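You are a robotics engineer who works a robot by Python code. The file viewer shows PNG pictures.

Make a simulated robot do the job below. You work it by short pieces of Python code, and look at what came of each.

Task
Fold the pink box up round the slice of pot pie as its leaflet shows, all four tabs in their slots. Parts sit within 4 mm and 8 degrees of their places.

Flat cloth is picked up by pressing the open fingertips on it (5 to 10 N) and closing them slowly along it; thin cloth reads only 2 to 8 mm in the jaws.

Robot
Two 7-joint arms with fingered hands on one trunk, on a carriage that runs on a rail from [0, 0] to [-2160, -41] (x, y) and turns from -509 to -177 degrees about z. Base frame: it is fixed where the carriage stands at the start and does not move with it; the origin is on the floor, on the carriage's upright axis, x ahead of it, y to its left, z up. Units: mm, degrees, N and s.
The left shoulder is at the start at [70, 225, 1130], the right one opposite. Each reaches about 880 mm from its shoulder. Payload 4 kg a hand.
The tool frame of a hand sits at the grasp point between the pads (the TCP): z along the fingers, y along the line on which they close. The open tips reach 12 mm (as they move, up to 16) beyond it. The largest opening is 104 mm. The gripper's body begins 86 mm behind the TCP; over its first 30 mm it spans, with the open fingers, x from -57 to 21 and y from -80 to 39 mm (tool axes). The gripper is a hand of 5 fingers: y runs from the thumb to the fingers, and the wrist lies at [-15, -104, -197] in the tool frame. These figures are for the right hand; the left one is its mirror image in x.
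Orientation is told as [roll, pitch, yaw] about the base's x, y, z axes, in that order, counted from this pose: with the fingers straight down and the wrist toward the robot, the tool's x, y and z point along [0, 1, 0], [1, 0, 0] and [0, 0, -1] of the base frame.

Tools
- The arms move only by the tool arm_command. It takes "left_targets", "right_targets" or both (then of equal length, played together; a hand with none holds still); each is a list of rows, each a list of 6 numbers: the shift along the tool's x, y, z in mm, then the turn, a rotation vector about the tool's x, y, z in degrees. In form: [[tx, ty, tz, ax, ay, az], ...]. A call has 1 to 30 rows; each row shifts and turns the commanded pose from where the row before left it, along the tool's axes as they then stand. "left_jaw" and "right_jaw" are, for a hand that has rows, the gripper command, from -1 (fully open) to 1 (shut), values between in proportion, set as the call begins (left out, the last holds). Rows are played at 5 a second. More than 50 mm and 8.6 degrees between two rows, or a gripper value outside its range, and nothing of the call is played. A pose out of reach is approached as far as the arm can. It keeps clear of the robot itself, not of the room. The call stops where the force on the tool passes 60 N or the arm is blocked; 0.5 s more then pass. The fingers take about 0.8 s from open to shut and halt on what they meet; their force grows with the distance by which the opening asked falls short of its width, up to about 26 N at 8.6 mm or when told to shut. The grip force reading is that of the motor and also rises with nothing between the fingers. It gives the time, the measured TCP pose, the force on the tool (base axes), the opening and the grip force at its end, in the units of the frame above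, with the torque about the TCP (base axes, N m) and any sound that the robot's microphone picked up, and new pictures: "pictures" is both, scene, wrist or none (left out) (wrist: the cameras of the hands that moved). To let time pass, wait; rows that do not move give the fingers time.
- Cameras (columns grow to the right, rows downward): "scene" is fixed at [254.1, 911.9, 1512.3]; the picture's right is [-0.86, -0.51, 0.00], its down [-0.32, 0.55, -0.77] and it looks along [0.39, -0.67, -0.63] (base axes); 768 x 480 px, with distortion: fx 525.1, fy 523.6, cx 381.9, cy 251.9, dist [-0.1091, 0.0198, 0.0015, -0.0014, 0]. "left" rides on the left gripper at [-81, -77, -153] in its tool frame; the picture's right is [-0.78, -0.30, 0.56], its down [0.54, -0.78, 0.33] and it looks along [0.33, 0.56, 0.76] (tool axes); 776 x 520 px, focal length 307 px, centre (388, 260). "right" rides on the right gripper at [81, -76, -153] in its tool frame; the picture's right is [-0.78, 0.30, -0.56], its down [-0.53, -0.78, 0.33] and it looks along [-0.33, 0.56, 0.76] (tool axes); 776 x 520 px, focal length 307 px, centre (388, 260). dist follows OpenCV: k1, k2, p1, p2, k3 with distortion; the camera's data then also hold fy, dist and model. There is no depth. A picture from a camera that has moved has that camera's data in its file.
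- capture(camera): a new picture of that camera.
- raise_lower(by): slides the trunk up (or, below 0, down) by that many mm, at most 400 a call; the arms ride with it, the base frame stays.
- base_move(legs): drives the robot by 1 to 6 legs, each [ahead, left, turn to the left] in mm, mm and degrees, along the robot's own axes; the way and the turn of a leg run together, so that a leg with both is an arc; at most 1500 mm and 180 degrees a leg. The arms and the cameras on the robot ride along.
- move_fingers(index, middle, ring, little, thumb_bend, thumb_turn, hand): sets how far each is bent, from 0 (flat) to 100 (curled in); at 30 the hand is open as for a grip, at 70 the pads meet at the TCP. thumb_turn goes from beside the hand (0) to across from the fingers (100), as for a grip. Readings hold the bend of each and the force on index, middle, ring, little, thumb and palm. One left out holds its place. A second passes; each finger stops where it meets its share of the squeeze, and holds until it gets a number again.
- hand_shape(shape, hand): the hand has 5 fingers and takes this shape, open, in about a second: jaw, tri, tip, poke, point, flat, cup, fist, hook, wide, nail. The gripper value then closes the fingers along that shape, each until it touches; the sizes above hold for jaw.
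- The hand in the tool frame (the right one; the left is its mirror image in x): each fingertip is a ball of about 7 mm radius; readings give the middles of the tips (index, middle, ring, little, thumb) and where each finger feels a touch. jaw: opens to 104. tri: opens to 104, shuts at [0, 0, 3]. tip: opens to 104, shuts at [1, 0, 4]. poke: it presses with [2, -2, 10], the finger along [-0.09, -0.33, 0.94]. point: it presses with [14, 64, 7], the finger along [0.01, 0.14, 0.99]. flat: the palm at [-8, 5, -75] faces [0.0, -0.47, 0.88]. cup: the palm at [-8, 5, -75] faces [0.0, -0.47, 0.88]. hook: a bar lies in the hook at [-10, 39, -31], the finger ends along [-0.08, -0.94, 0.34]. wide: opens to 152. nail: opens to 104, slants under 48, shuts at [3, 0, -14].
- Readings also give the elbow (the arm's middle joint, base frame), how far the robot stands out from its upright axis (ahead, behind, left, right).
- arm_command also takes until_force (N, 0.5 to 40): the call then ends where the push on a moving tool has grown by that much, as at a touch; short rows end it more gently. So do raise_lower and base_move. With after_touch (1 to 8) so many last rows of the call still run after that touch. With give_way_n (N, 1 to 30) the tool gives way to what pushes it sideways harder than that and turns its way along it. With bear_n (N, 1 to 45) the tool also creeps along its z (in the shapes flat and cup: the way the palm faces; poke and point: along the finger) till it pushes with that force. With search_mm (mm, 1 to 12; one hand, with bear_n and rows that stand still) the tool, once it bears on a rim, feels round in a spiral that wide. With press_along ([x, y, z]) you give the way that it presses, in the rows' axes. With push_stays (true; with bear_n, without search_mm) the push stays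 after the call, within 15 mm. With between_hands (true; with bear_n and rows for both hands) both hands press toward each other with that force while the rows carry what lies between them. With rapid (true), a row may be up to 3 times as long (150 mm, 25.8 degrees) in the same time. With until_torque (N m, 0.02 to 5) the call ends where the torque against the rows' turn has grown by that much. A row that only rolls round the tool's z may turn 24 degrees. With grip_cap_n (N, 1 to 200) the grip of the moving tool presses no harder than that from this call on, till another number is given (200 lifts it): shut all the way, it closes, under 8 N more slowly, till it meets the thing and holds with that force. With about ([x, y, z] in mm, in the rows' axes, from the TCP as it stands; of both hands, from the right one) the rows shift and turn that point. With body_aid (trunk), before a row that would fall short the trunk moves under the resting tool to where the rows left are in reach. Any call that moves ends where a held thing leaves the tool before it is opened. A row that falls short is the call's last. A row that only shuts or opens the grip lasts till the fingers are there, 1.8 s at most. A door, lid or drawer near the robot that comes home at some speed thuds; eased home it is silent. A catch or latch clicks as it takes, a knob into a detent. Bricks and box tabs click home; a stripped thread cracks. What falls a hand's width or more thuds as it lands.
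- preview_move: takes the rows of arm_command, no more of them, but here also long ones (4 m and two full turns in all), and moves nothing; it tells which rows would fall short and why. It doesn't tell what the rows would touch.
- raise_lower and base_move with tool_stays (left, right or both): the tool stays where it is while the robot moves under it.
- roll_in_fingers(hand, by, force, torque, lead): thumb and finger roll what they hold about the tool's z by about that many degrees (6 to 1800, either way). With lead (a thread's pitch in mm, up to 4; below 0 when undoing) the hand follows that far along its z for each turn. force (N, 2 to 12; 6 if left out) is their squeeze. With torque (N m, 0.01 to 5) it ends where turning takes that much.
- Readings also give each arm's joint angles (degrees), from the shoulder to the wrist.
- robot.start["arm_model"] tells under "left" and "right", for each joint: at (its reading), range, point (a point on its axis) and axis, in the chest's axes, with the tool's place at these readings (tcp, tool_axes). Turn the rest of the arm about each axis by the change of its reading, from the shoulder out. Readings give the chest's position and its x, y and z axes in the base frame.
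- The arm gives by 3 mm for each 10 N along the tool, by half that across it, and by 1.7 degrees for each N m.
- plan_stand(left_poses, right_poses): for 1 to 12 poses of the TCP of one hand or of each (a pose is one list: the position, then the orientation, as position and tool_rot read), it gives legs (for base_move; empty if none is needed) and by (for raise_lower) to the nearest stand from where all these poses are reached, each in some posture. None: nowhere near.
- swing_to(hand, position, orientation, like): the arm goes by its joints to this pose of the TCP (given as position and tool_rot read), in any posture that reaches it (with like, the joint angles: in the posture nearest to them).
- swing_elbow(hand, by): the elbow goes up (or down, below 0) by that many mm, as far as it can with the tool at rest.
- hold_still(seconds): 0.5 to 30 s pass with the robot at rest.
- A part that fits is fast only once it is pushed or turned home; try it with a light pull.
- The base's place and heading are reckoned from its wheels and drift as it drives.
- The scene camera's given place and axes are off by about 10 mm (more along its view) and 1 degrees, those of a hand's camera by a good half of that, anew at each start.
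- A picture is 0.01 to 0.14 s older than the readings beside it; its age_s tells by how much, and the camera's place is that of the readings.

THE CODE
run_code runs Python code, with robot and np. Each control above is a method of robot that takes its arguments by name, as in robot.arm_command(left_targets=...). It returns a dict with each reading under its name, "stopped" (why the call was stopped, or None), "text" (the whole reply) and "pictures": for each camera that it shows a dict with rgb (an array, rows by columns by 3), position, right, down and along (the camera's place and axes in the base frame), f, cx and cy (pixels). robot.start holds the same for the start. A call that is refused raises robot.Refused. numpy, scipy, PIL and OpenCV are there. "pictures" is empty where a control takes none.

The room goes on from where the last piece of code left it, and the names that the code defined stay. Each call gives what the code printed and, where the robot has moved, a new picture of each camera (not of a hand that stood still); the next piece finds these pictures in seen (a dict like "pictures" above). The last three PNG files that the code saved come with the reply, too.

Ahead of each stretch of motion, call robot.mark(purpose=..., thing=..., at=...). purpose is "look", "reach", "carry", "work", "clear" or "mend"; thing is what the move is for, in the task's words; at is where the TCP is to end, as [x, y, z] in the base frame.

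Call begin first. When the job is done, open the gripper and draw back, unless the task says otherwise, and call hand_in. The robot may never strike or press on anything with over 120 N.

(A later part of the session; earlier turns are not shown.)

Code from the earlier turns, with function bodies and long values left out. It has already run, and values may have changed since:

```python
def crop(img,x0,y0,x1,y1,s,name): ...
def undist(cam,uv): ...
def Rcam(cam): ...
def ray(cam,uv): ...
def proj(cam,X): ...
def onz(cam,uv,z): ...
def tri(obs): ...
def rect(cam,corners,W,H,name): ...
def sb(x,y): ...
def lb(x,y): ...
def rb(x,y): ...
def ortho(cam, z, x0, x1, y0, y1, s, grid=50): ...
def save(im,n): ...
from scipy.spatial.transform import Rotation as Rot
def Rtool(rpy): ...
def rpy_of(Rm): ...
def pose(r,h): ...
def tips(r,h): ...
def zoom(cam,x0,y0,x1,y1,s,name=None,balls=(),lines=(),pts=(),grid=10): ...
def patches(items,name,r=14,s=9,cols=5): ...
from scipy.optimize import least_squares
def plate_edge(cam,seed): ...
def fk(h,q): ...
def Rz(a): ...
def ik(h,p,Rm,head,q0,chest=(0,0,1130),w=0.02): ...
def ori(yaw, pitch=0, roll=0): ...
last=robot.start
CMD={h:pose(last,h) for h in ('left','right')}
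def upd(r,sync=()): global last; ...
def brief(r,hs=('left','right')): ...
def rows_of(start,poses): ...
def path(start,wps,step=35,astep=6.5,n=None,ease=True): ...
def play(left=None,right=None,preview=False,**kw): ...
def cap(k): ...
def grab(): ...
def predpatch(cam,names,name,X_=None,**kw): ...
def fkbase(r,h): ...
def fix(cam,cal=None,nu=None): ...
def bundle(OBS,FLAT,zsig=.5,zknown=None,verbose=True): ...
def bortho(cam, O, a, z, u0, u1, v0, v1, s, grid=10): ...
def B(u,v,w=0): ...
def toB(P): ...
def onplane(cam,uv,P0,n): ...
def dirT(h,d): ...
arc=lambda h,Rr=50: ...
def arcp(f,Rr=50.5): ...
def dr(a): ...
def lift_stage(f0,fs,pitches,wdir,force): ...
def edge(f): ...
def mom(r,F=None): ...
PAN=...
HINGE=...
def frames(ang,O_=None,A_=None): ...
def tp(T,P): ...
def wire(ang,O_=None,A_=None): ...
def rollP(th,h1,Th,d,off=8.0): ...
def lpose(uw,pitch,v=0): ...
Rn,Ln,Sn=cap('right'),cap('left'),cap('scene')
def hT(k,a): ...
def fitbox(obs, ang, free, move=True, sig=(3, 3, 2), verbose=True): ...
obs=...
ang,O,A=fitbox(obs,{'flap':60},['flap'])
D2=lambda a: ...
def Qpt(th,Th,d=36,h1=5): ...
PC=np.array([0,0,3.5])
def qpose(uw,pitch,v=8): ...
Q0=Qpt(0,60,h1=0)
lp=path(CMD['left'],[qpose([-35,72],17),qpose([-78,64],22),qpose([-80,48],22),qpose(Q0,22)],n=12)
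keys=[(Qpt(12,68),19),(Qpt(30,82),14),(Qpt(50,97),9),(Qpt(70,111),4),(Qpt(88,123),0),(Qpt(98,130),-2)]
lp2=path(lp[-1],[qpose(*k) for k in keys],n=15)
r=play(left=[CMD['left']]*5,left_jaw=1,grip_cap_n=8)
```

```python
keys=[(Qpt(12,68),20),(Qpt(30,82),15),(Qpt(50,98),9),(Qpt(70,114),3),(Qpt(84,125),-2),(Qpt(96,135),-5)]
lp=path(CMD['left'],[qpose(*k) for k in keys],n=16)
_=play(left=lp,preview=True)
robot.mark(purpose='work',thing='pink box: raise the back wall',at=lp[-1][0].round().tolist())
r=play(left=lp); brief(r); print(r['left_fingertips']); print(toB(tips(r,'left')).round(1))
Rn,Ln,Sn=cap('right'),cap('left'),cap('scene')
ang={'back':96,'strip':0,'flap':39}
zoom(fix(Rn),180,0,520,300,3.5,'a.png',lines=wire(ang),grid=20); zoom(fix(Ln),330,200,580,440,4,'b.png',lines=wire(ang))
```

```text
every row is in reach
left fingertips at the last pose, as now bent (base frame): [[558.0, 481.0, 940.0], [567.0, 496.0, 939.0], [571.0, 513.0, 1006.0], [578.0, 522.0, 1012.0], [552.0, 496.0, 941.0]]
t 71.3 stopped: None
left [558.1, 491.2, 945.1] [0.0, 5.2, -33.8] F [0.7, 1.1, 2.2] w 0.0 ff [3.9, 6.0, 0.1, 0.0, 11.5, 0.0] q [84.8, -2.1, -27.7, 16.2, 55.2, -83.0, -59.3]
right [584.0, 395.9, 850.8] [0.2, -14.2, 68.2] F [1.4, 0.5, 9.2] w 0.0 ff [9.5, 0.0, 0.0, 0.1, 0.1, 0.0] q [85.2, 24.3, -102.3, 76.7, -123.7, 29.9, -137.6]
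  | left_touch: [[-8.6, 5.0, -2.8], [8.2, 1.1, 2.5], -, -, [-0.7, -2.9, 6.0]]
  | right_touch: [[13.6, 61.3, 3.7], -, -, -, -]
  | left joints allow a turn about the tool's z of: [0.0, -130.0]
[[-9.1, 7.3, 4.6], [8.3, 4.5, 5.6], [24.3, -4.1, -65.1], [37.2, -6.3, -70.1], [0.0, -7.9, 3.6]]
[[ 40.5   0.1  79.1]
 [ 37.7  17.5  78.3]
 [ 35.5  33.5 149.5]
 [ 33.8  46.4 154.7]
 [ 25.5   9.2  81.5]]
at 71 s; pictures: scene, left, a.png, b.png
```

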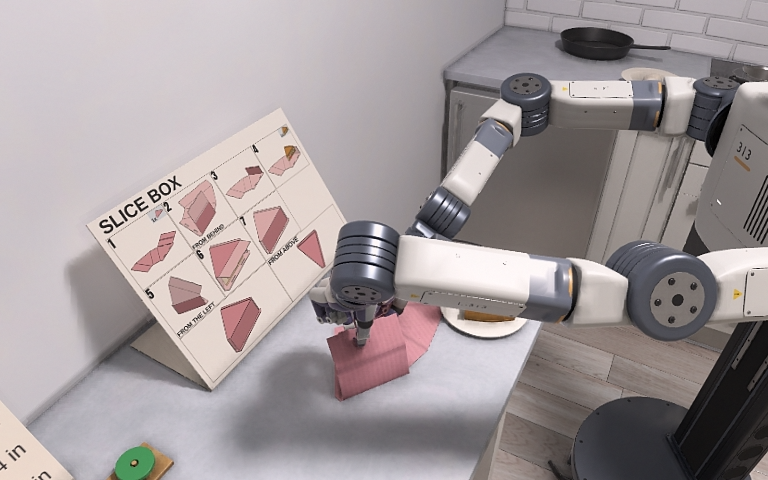

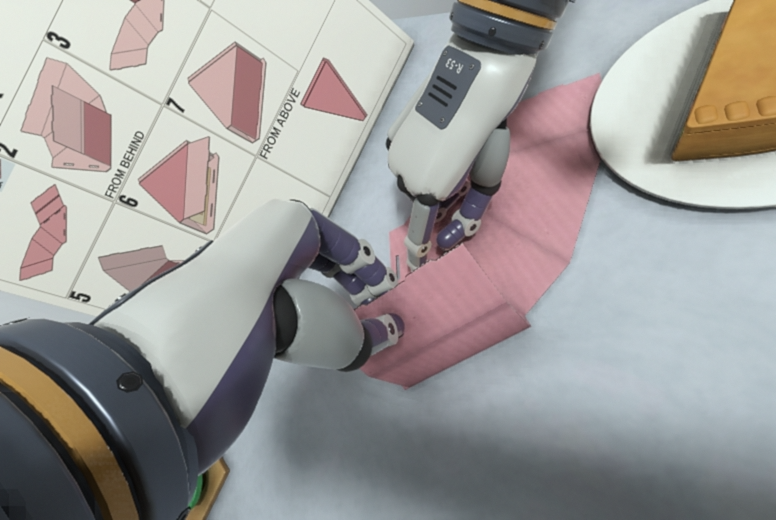

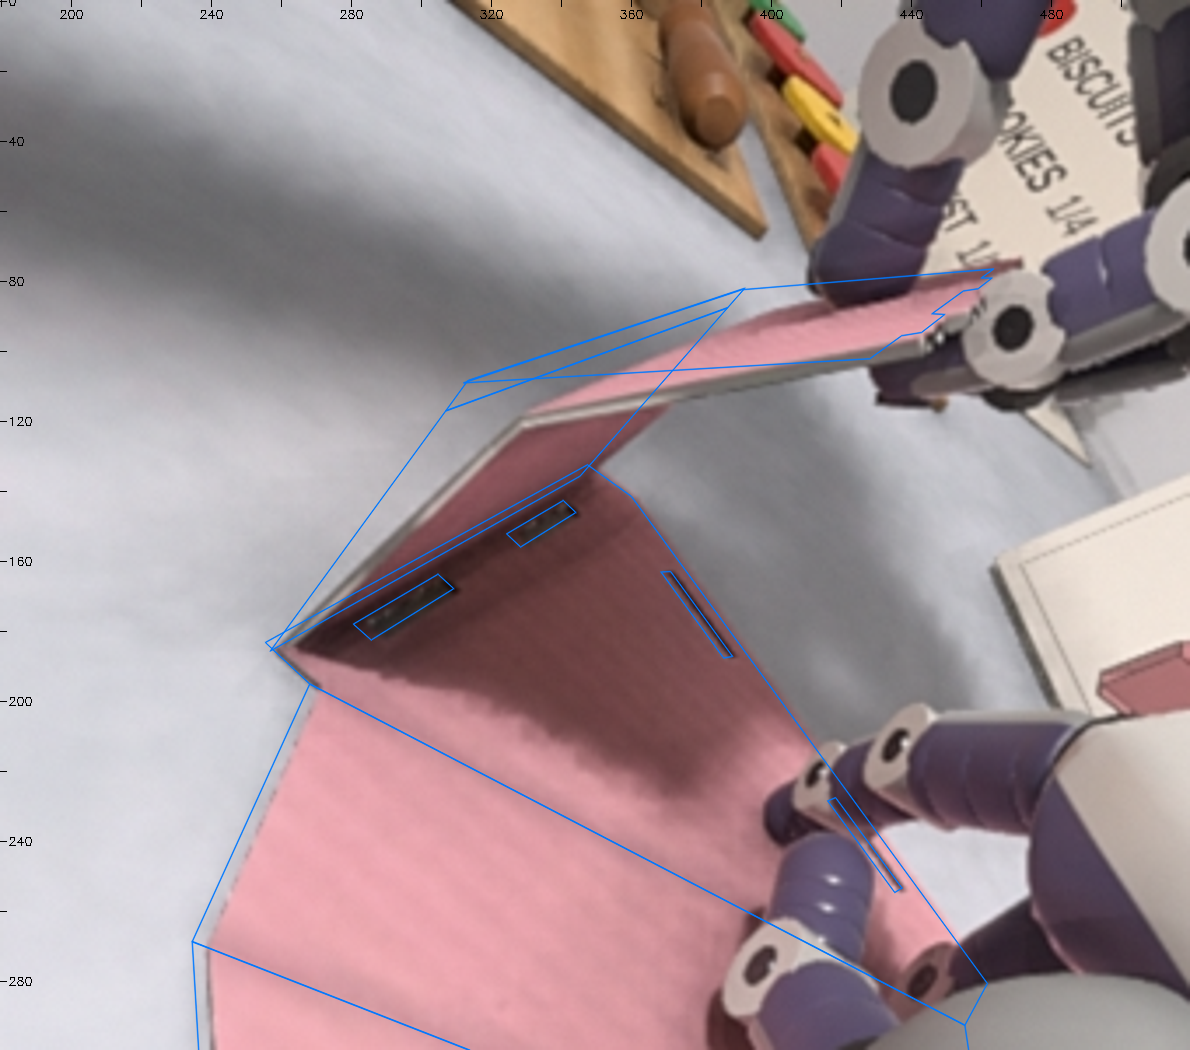

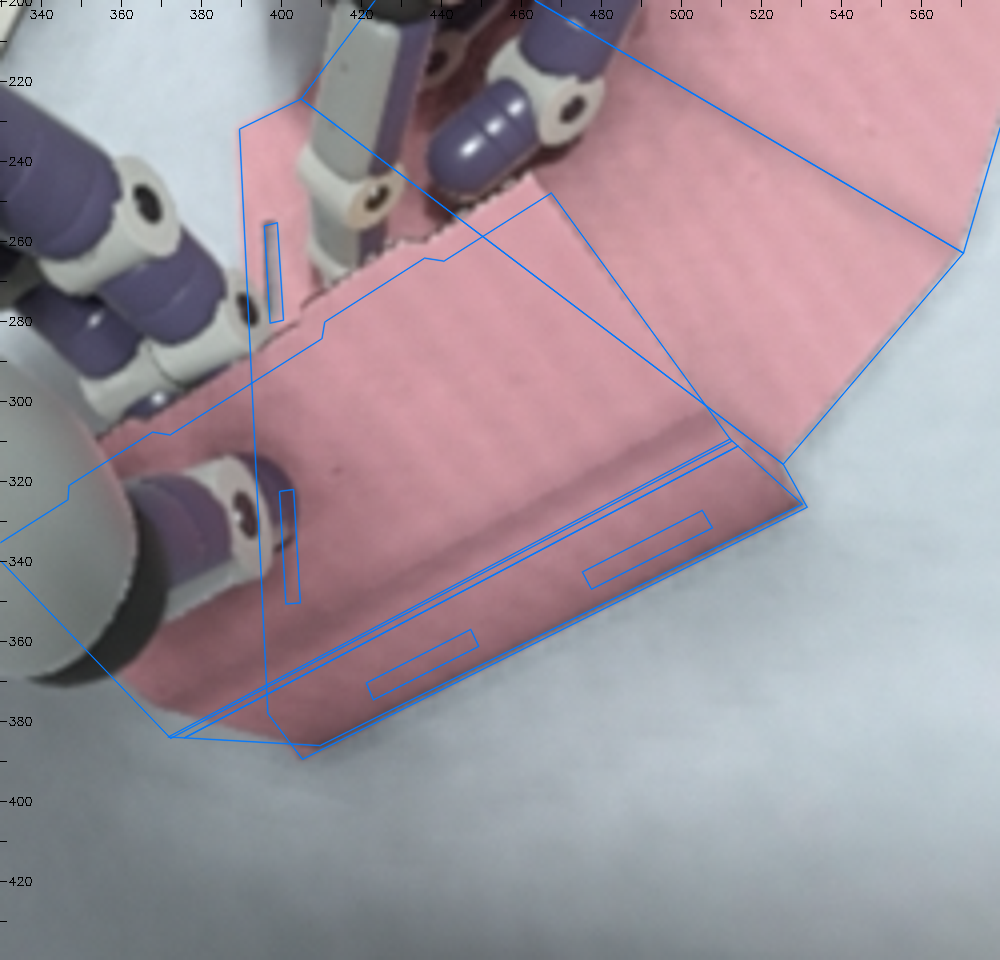

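```python
CMD['left']=pose(last,'left')
FT=np.array([0.5,26,3.6])
lp=[CMD['left']]+path(CMD['left'],[lpose([55,92],0,6),lpose([40,104],5,4),lpose([14,100],10,2)],n=8)
_=play(left=lp,preview=True)
robot.mark(purpose='reach',thing='pink box: back flap',at=lp[-1][0].round().tolist())
r=play(left=lp,left_jaw=0.27,grip_cap_n=200); brief(r); print(r['left_fingertips']); print(toB(tips(r,'left')).round(1))
Rn,Ln,Sn=cap('right'),cap('left'),cap('scene')
ang={'back':83,'strip':0,'flap':60}
zoom(fix(Rn),180,0,520,300,3.5,'a.png',lines=wire(ang),grid=20); zoom(fix(Ln),330,200,580,440,4,'b.png',lines=wire(ang))
```

```text
every row is in reach
left fingertips at the last pose, as now bent (base frame): [[518.0, 499.0, 955.0], [525.0, 514.0, 954.0], [517.0, 540.0, 1022.0], [521.0, 551.0, 1025.0], [510.0, 514.0, 953.0]]
t 75.0 stopped: None
left [517.4, 510.8, 958.1] [-0.2, -10.3, -33.6] F [1.0, 0.5, -0.3] w 39.4 ff [0.0, 0.0, 0.1, 0.0, 0.0, 0.0] q [67.3, 10.4, -18.2, 50.1, 63.3, -87.9, -53.2]
right [583.6, 395.7, 850.8] [0.2, -14.2, 68.2] F [-0.8, -0.7, 8.6] w 0.0 ff [9.0, 0.0, 0.0, 0.1, 0.0, 0.0] q [85.2, 24.3, -102.3, 76.7, -123.7, 29.8, -137.6]
  | right_touch: [[13.6, 62.7, 3.7], -, -, -, -]
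  | left joints allow a turn about the tool's z of: [20.0, -160.0]
[[-9.1, 26.3, 3.7], [8.0, 26.8, 4.1], [25.2, -7.0, -56.2], [36.2, -7.7, -61.6], [0.1, -27.4, 3.0]]
[[ 15.5  -6.1  98.4]
 [ 16.   11.   98.1]
 [-28.   28.4 151.3]
 [-29.7  39.4 156.4]
 [-37.5   3.   89.5]]
at 75 s; pictures: scene, left, a.png, b.png
```

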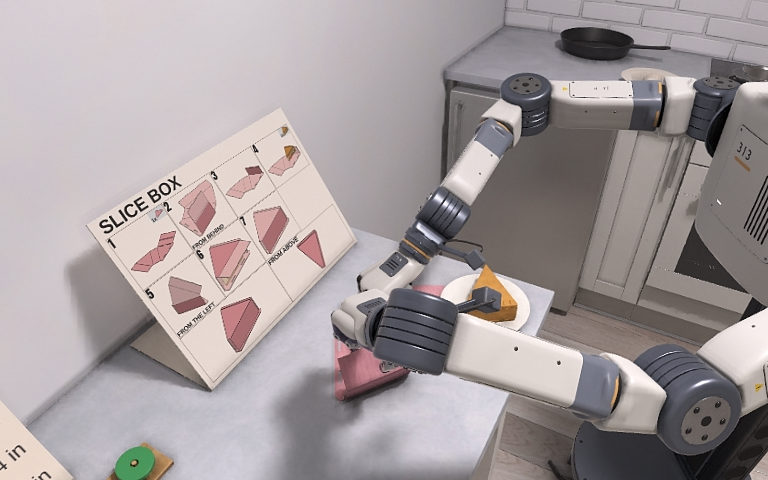

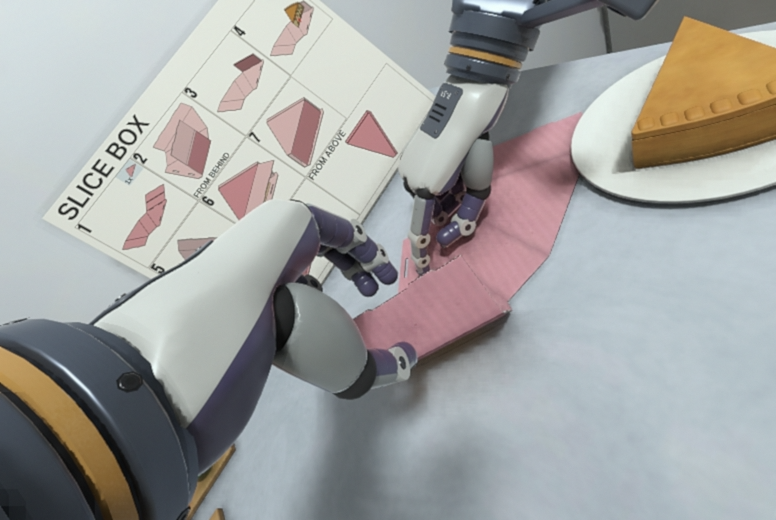

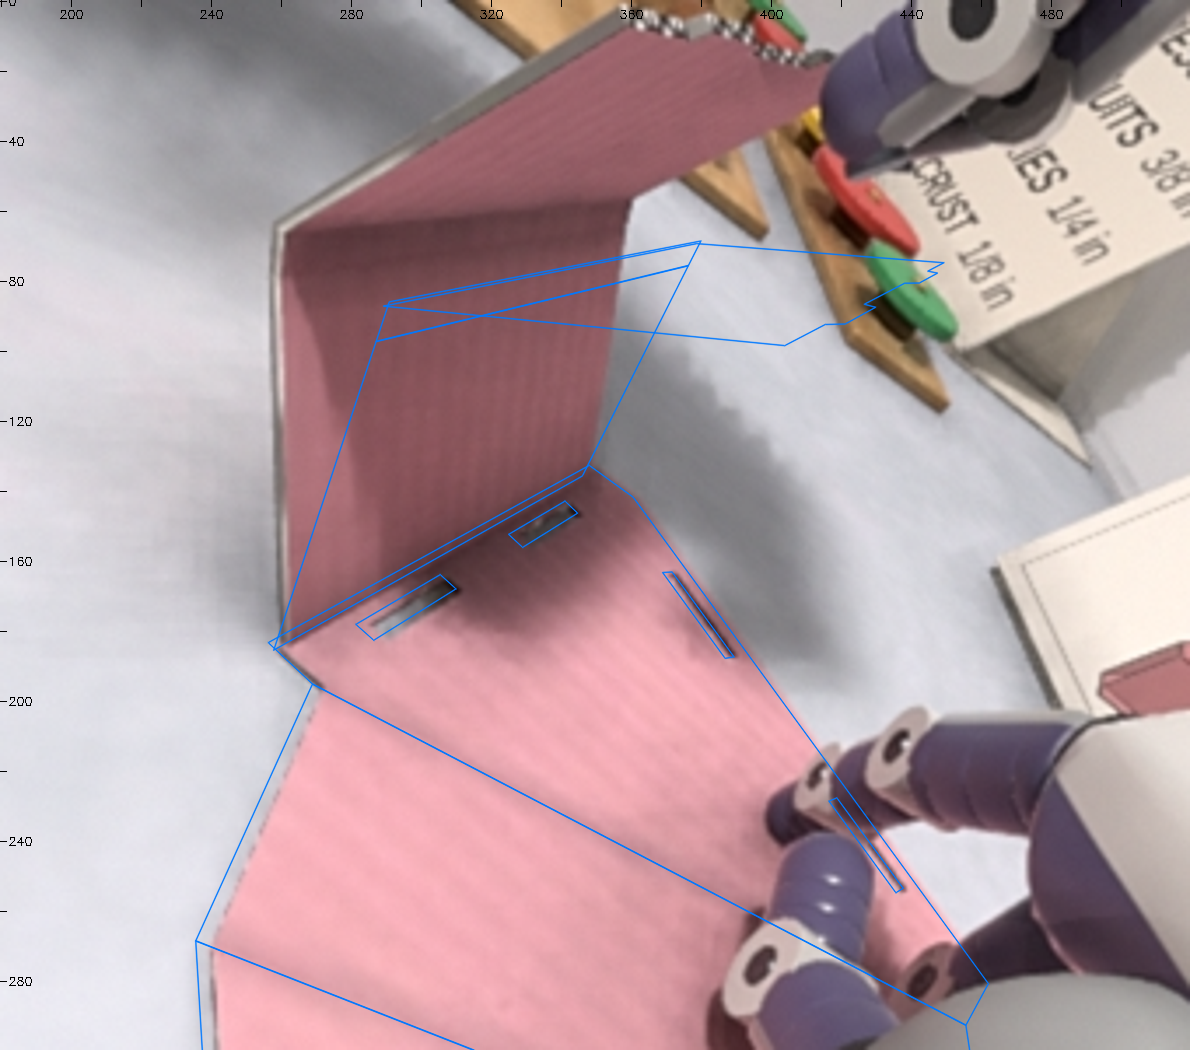

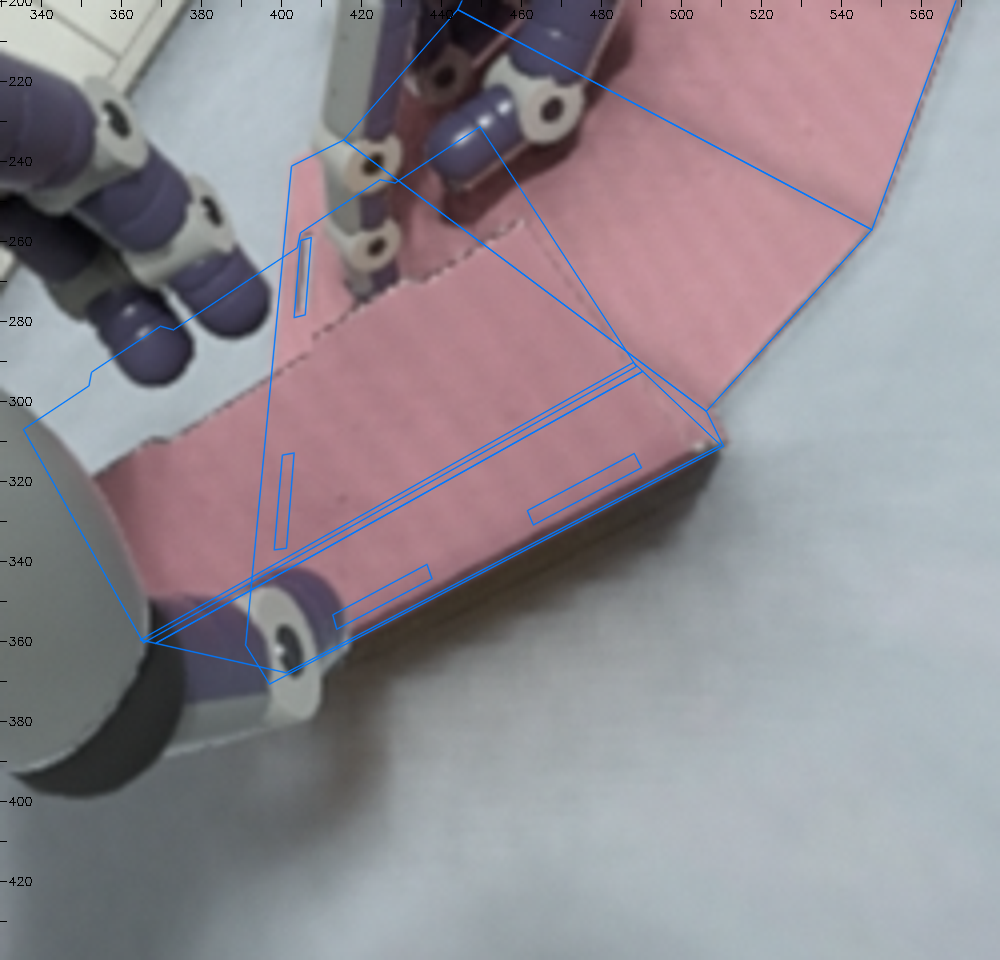

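```python
obs=[(Ln,[460.3,254.5],'flap',(-103.3,-55,-1)),(Ln,[505,311.5],'flap',(-54.5,-55,-2)),
(Rn,[271,197.5],'floor',(8.5,-56)),(Rn,[240,271],'wallL',(26.5,-102.1)),(Rn,[261.5,183],'back',(-1,-55)),(Rn,[261,66.5],'flap',(-54.5,-55)),(Rn,[360,56.5],'flap',(-54.5,55)),(Rn,[358.5,5],'flap',(-103.3,-55)),(Ln,[507,302.5],'floor',(8.5,-56)),(Ln,[548,257],'wallL',(26.5,-102.1))]
ang,O,A=fitbox(obs,{'back':65,'strip':3,'flap':50},['back','flap']); u_,v_=Rz(A)[:,0],Rz(A)[:,1]
print(toB(tp(frames(ang)['flap'],[(-103.3,0),(-54.5,0)])).round(1))
```

```text
{'back': 66.5, 'strip': 3.0, 'flap': 47.6} [525.3 502.1 860.8] -32.94 res [[-2.1, 0.2], [-4.7, -0.5], [-0.4, -1.3], [-0.6, -0.7], [-2.0, 1.4], [-1.9, 3.3], [-0.7, 0.8], [-0.2, 0.0], [-1.7, -1.0], [-2.1, -1.2]]
[[  1.7  -0.   92.1]
 [-20.6  -0.   48.6]]
at 75 s; pictures: none, as the robot has not moved
```

```python
FT=np.array([0.0,26.5,3.9])
CMD['left']=pose(last,'left')
keys=[([4,106],14),([-16,103],21),([-22,88],25),([-15,80],25),(rollP(76,8,138,31,9),21),(rollP(83,12,156,30,8.5),16),(rollP(87,20,175,29),11),(rollP(89,28,192,28),7)]
for k in keys: print(np.round(k[0],1))
lp=path(CMD['left'],[lpose(k[0],k[1],1) for k in keys],step=9,astep=4,n=17)
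_=play(left=lp,preview=True)
robot.mark(purpose='work',thing='pink box: roll the back flap in',at=lp[-1][0].round().tolist())
r=play(left=lp); brief(r); print(r['left_fingertips']); print(toB(tips(r,'left')).round(1))
Rn,Ln,Sn=cap('right'),cap('left'),cap('scene')
ang={'back':89,'strip':28,'flap':75}
zoom(fix(Rn),180,0,520,300,3.5,'a.png',lines=wire(ang),grid=20); zoom(fix(Ln),330,200,580,440,4,'b.png',lines=wire(ang))
```

```text
[  4 106]
[-16 103]
[-22  88]
[-15  80]
[ 4.5 79.4]
[18.4 73.1]
[27.1 63.7]
[30.5 55. ]
every row is in reach
left fingertips at the last pose, as now bent (base frame): [[545.0, 479.0, 915.0], [555.0, 492.0, 915.0], [530.0, 529.0, 971.0], [534.0, 539.0, 977.0], [506.0, 515.0, 910.0]]
t 78.8 stopped: None
left [528.4, 499.8, 918.0] [-0.2, -7.0, -33.0] F [-0.1, 0.3, 2.7] w 39.3 ff [0.1, 2.4, 0.1, 0.1, 0.0, 0.0] q [65.6, 8.3, -20.4, 47.8, 60.2, -84.9, -53.7]
right [583.6, 395.6, 850.8] [0.2, -14.2, 68.2] F [1.6, 0.8, 9.4] w 0.0 ff [8.8, 0.0, 0.0, 0.1, 0.0, 0.1] q [85.2, 24.3, -102.3, 76.7, -123.7, 29.8, -137.6]
  | left_touch: [-, [8.9, 25.3, 11.3], -, -, -]
  | right_touch: [[14.1, 61.4, 3.9], -, -, -, -]
  | left joints allow a turn about the tool's z of: [20.0, -150.0]
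[[-9.1, 26.3, 3.7], [9.1, 27.6, 4.3], [25.2, -7.0, -56.2], [36.2, -7.7, -61.6], [0.1, -27.4, 3.0]]
[[ 30.4  -9.4  56.8]
 [ 31.8   8.8  56.3]
 [ -9.9  25.2 112.1]
 [-11.2  36.2 117.3]
 [-23.   -0.1  50.9]]
at 79 s; pictures: scene, right, left, a.png, b.png
```

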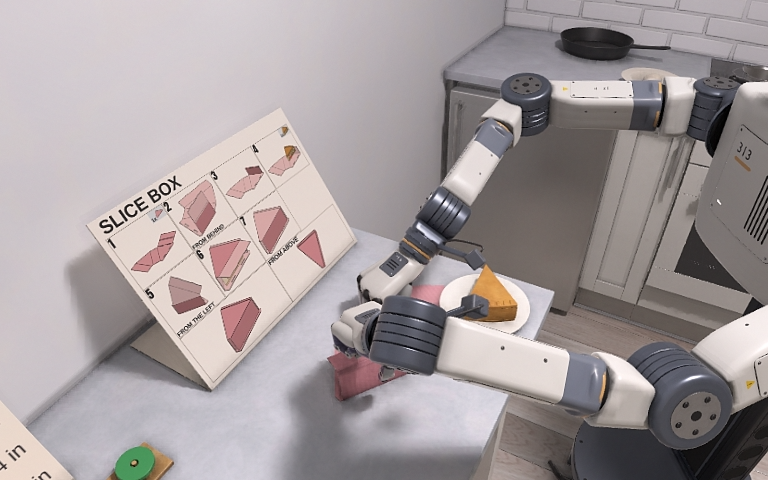

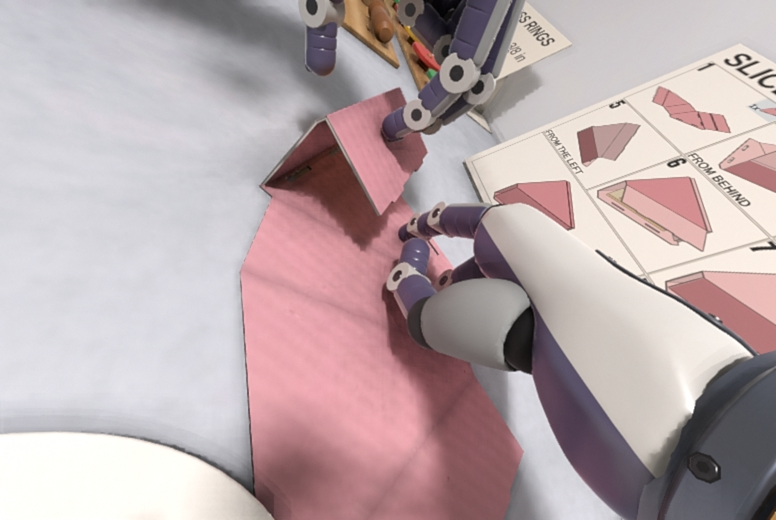

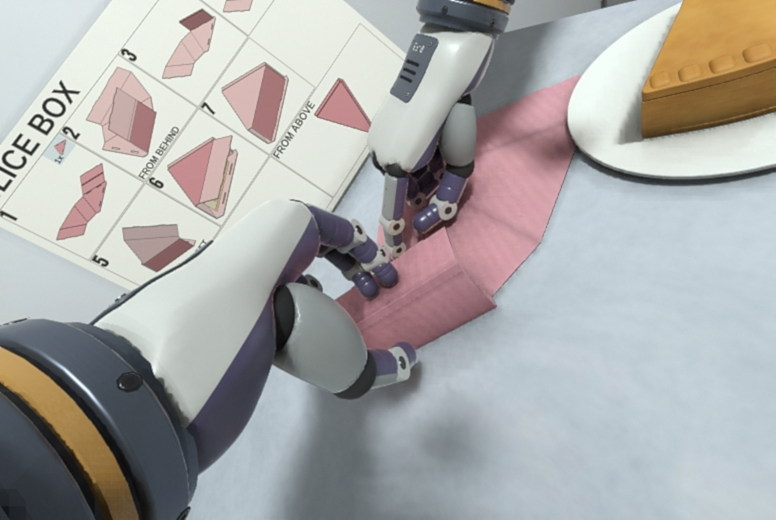

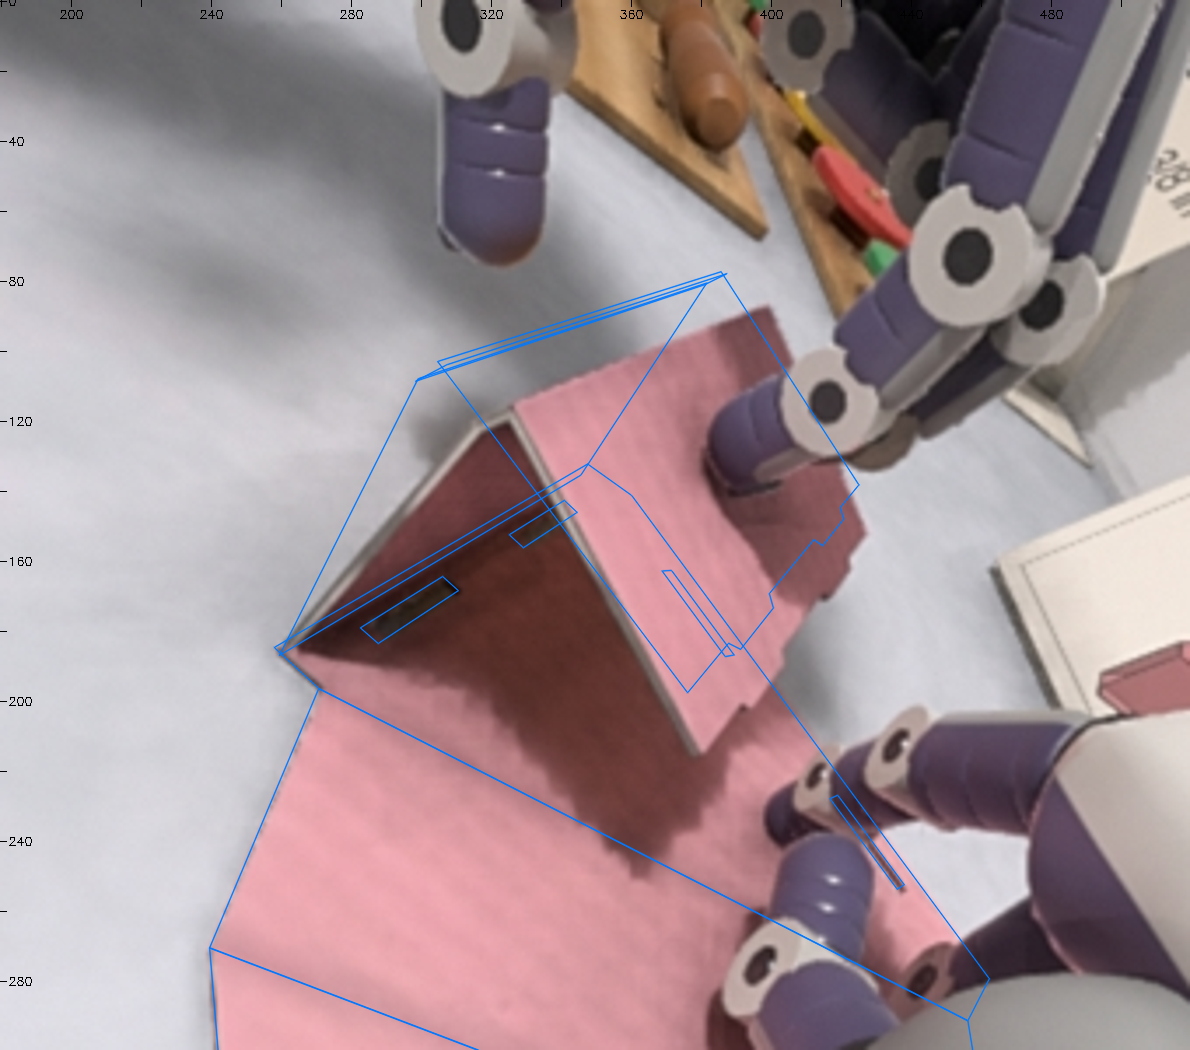

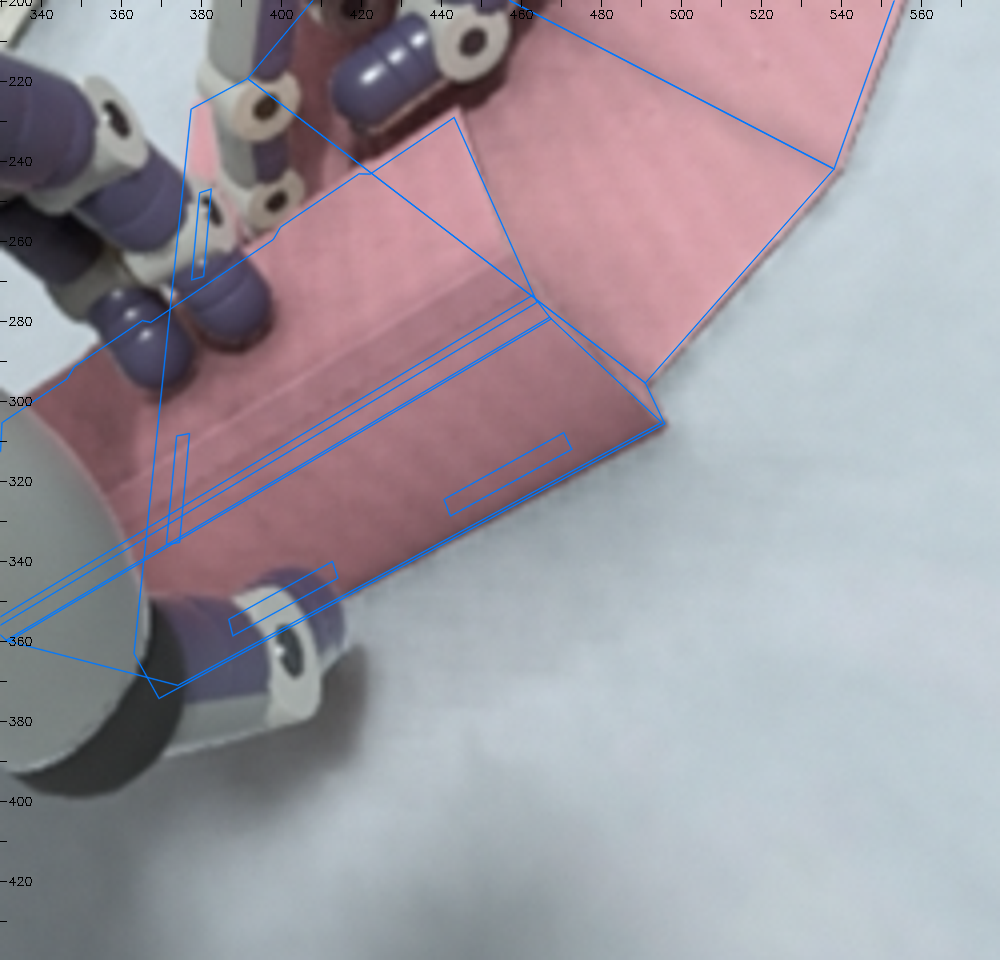

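```python
obs=[(Ln,[444.3,226.3],'flap',(-103.3,-55,-2)),(Ln,[458.5,263.5],'flap',(-54.5,-55,-2)),(Ln,[462,270],'strip',(-49.5,-55,-2)),
(Rn,[271,197.5],'floor',(8.5,-56)),(Rn,[240,271],'wallL',(26.5,-102.1)),(Rn,[326,118],'flap',(-54.5,-55,-1)),(Rn,[316.5,122.5],'strip',(-49.5,-55,-1)),(Rn,[399,87.5],'flap',(-54.5,55,-2)),(Rn,[380.5,215],'flap',(-103.3,-55,-2)),(Rn,[427,152],'flap',(-103.3,55,-2)),(Ln,[492,296.5],'floor',(8.5,-56)),(Ln,[540,243],'wallL',(26.5,-102.1))]
ang,O,A=fitbox(obs,{'back':100,'strip':30,'flap':60},['back','strip','flap']); u_,v_=Rz(A)[:,0],Rz(A)[:,1]
F=frames(ang); print(toB(tp(F['flap'],[(-103.3,0,-1),(-54.5,0,-1)])).round(1))
print(((tips(last,'left')[:2]-F['flap'][:3,3])@F['flap'][:3,:3]+[54.5,0,1]).round(1))
for k in ((97,42,205,19.5),(94,55,222,18),(92,68,238,18),(91,78,250,20),(90,88,265,24)): print(k,rollP(*k).round(1))
```

```text
{'back': 99.3, 'strip': 14.4, 'flap': 87.3} [526.3 501.9 860.8] -33.54 res [[-0.8, -0.3], [-2.3, -1.3], [-0.2, -0.1], [0.4, -1.0], [-0.7, -1.0], [-3.5, 0.0], [-2.7, 0.6], [-0.8, -0.5], [-0.4, 1.1], [0.6, 0.2], [-1.7, -1.4], [-2.0, -1.0]]
[[55.6  0.  35. ]
 [10.   0.  52.4]]
[[-16.7  -9.4 -11.1]
 [-18.    8.8 -11. ]]
(97, 42, 205, 19.5) [30.9 50.4]
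(94, 55, 222, 18) [26.5 44.9]
(92, 68, 238, 18) [22.7 39.2]
(91, 78, 250, 20) [20.1 33.4]
(90, 88, 265, 24) [15.1 25.5]
at 79 s; pictures: none, as the robot has not moved
```

```python
CMD['left']=pose(last,'left')
FT=np.array([0.0,17.3,4.0])
keys=[([31.5,53.5],7),([29.5,48],6),([26,42.5],5),([22.5,36.5],4),([20,31],3)]
lp=[lpose(k[0],k[1],0) for k in keys[:1]]
lp+=path(lp[0],[lpose(k[0],k[1],0) for k in keys[1:]],step=9,astep=4,n=7)
r=play(left=lp,left_jaw=0.62); brief(r); print(r['left_fingertips']); print(toB(tips(r,'left')).round(1))
Rn,Ln,Sn=cap('right'),cap('left'),cap('scene')
ang={'back':91,'strip':78,'flap':81}
zoom(fix(Rn),220,40,460,260,5,'a.png',lines=wire(ang),grid=20); zoom(fix(Ln),330,200,580,440,4,'b.png',lines=wire(ang))
```

```text
t 81.1 stopped: None
left [528.3, 501.0, 893.4] [0.5, -3.2, -33.4] F [1.3, 0.3, 1.8] w 19.7 ff [1.2, 0.4, 0.1, 0.0, 0.6, 0.0] q [66.0, 7.3, -22.6, 44.4, 58.0, -83.9, -55.2]
right [583.4, 395.6, 850.8] [0.2, -14.2, 68.2] F [-0.7, 0.6, 9.4] w 0.0 ff [8.6, 0.0, 0.1, 0.0, 0.1, 0.1] q [85.2, 24.3, -102.3, 76.7, -123.7, 29.9, -137.7]
  | left_touch: [[-7.7, 10.4, 4.4], [7.5, 10.6, 5.7], -, -, [-1.0, -7.2, 2.2]]
  | right_touch: [[14.5, 61.9, 4.8], -, -, -, -]
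  | left joints allow a turn about the tool's z of: [10.0, -150.0]
[[-8.4, 15.9, 3.0], [8.2, 15.3, 2.8], [25.0, -5.1, -61.0], [37.1, -7.0, -66.4], [-0.3, -14.2, 2.0]]
[[ 18.2  -7.9  30.5]
 [ 17.6   8.6  30.8]
 [ -6.4  24.8  93.5]
 [ -8.6  36.9  98.9]
 [-11.9   0.1  29.8]]
at 81 s; pictures: scene, right, left, a.png, b.png
```

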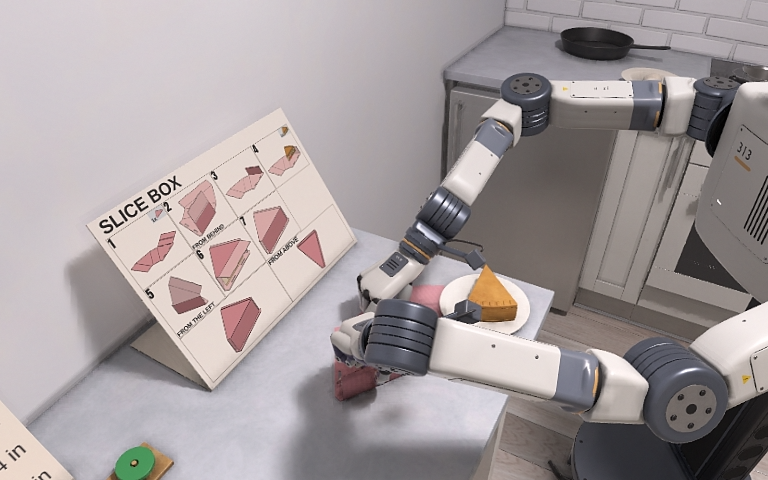

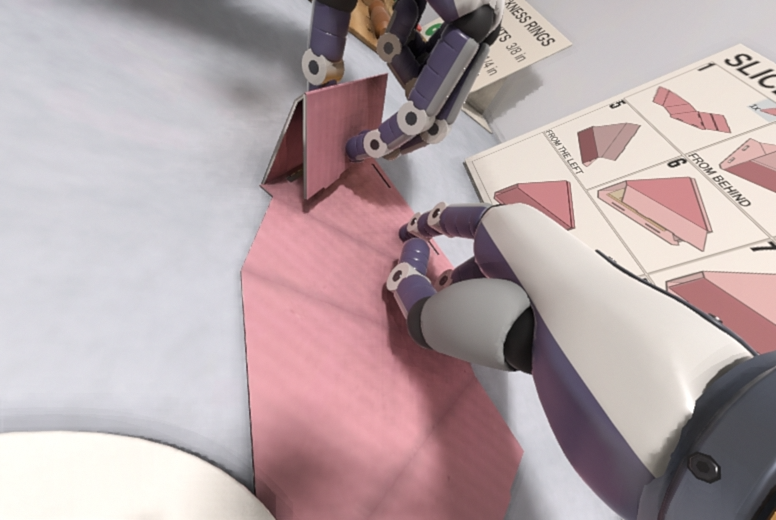

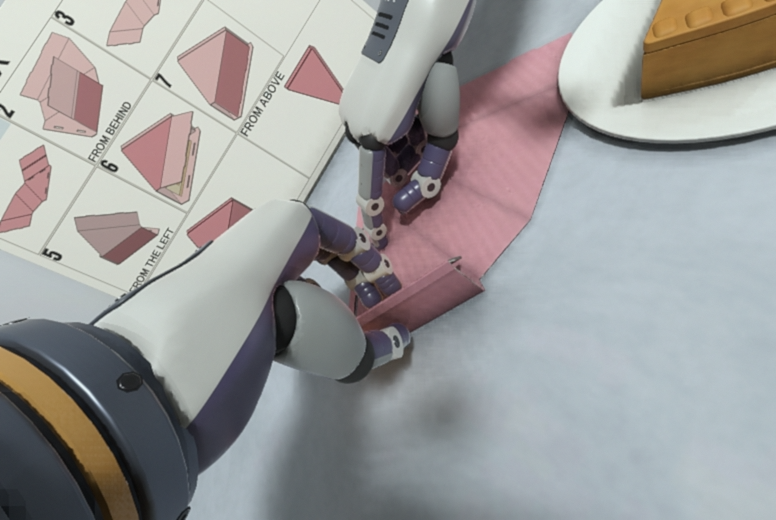

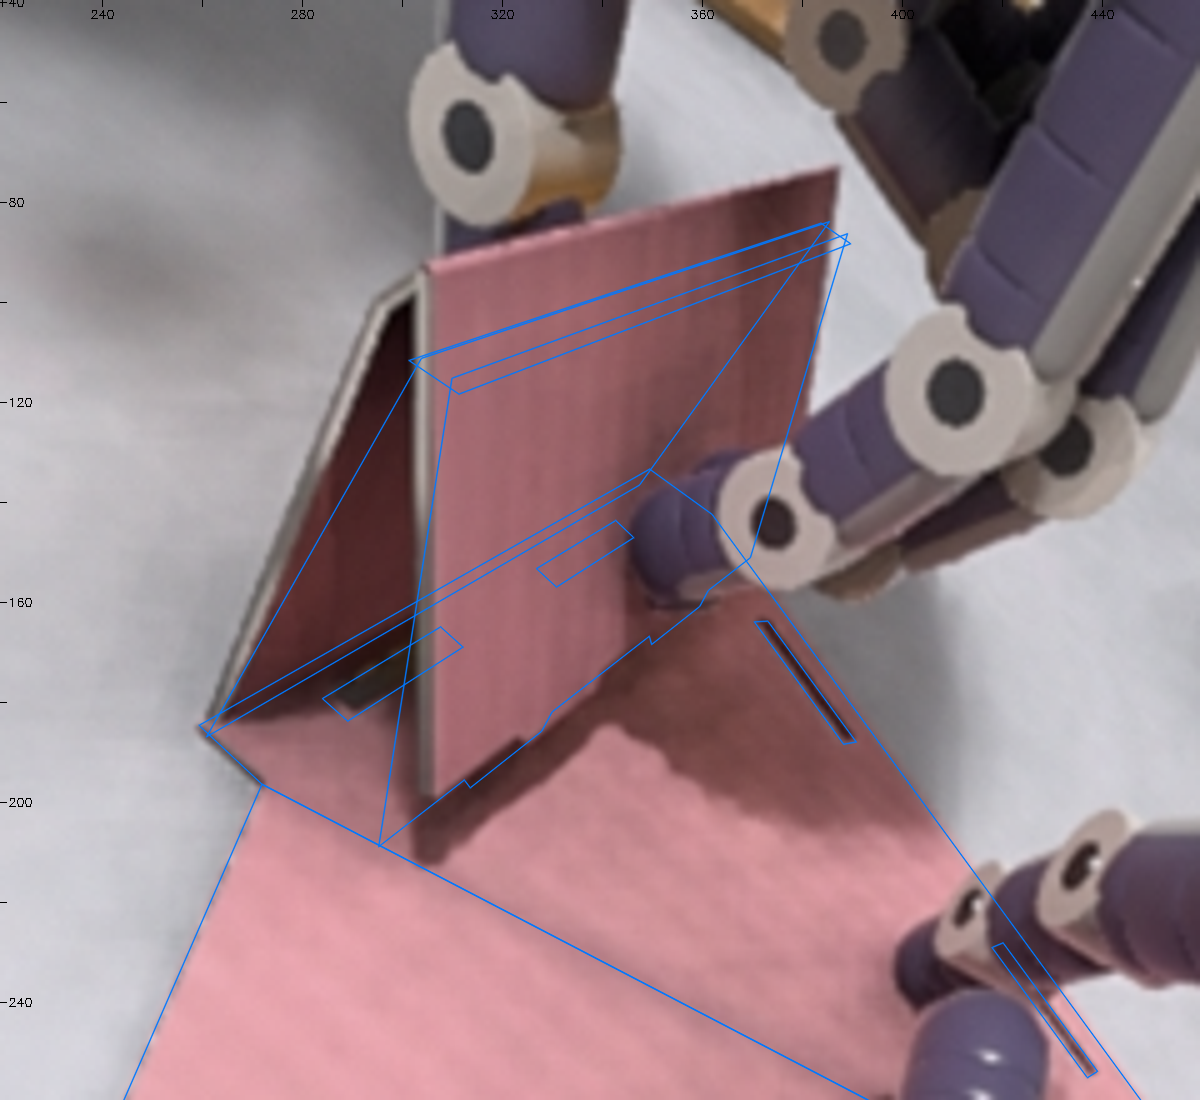

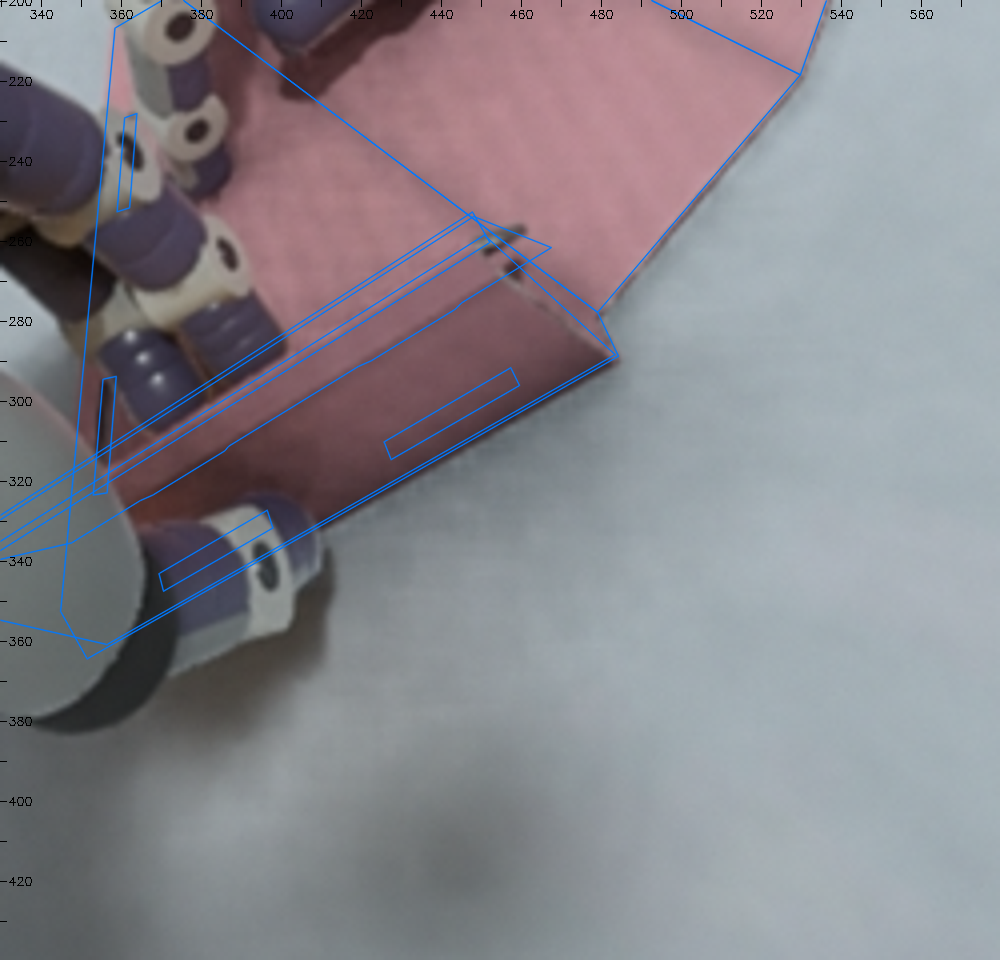

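```python
CMD['left']=pose(last,'left')
lp=path(CMD['left'],[qpose([3.5,27.5],0,0),qpose([3.5,25],-3,0)],n=5)
r=play(left=lp+[lp[-1]]*2,left_jaw=0.85,grip_cap_n=12); brief(r); print(r['left_fingertips']); print(toB(tips(r,'left')).round(1))
Rn,Ln,Sn=cap('right'),cap('left'),cap('scene')
ang={'back':90,'strip':90,'flap':90}
zoom(fix(Rn),240,50,420,230,6,'a.png',grid=20); zoom(fix(Ln),330,200,530,400,5,'b.png')
```

```text
t 82.9 stopped: None
left [529.5, 499.8, 887.7] [-0.1, 3.2, -33.4] F [-0.4, 0.7, 3.1] w 11.6 ff [3.4, 2.1, 0.0, 0.1, 7.0, 0.0] q [69.6, 5.2, -25.9, 38.9, 54.8, -85.2, -54.4]
right [583.5, 395.7, 850.9] [0.2, -14.2, 68.2] F [1.0, 1.1, 8.8] w 96.0 ff [8.1, 0.0, 0.0, 0.0, 0.0, 0.0] q [85.2, 24.3, -102.3, 76.7, -123.7, 29.8, -137.6]
  | left_mean force: [-0.47, 1.78, 1.55]
  | left_touch: [[-7.8, 3.9, 2.1], [9.0, 4.7, 2.1], -, -, [0.3, -0.6, 0.9]]
  | right_mean force: [0.23, 0.64, 8.5]
  | right_touch: [[13.5, 61.5, 4.7], -, -, -, -]
  | left joints allow a turn about the tool's z of: [10.0, -140.0]
[[-7.4, 8.2, 3.1], [8.7, 10.0, 2.0], [24.3, -5.2, -64.7], [37.0, -5.1, -69.9], [0.2, -6.4, 0.2]]
[[11.9 -7.3 23.4]
 [13.7  8.8 24.4]
 [ 2.2 24.5 91.8]
 [ 2.6 37.2 96.9]
 [-2.6  0.2 27.1]]
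at 83 s; pictures: scene, right, left, a.png, b.png
```

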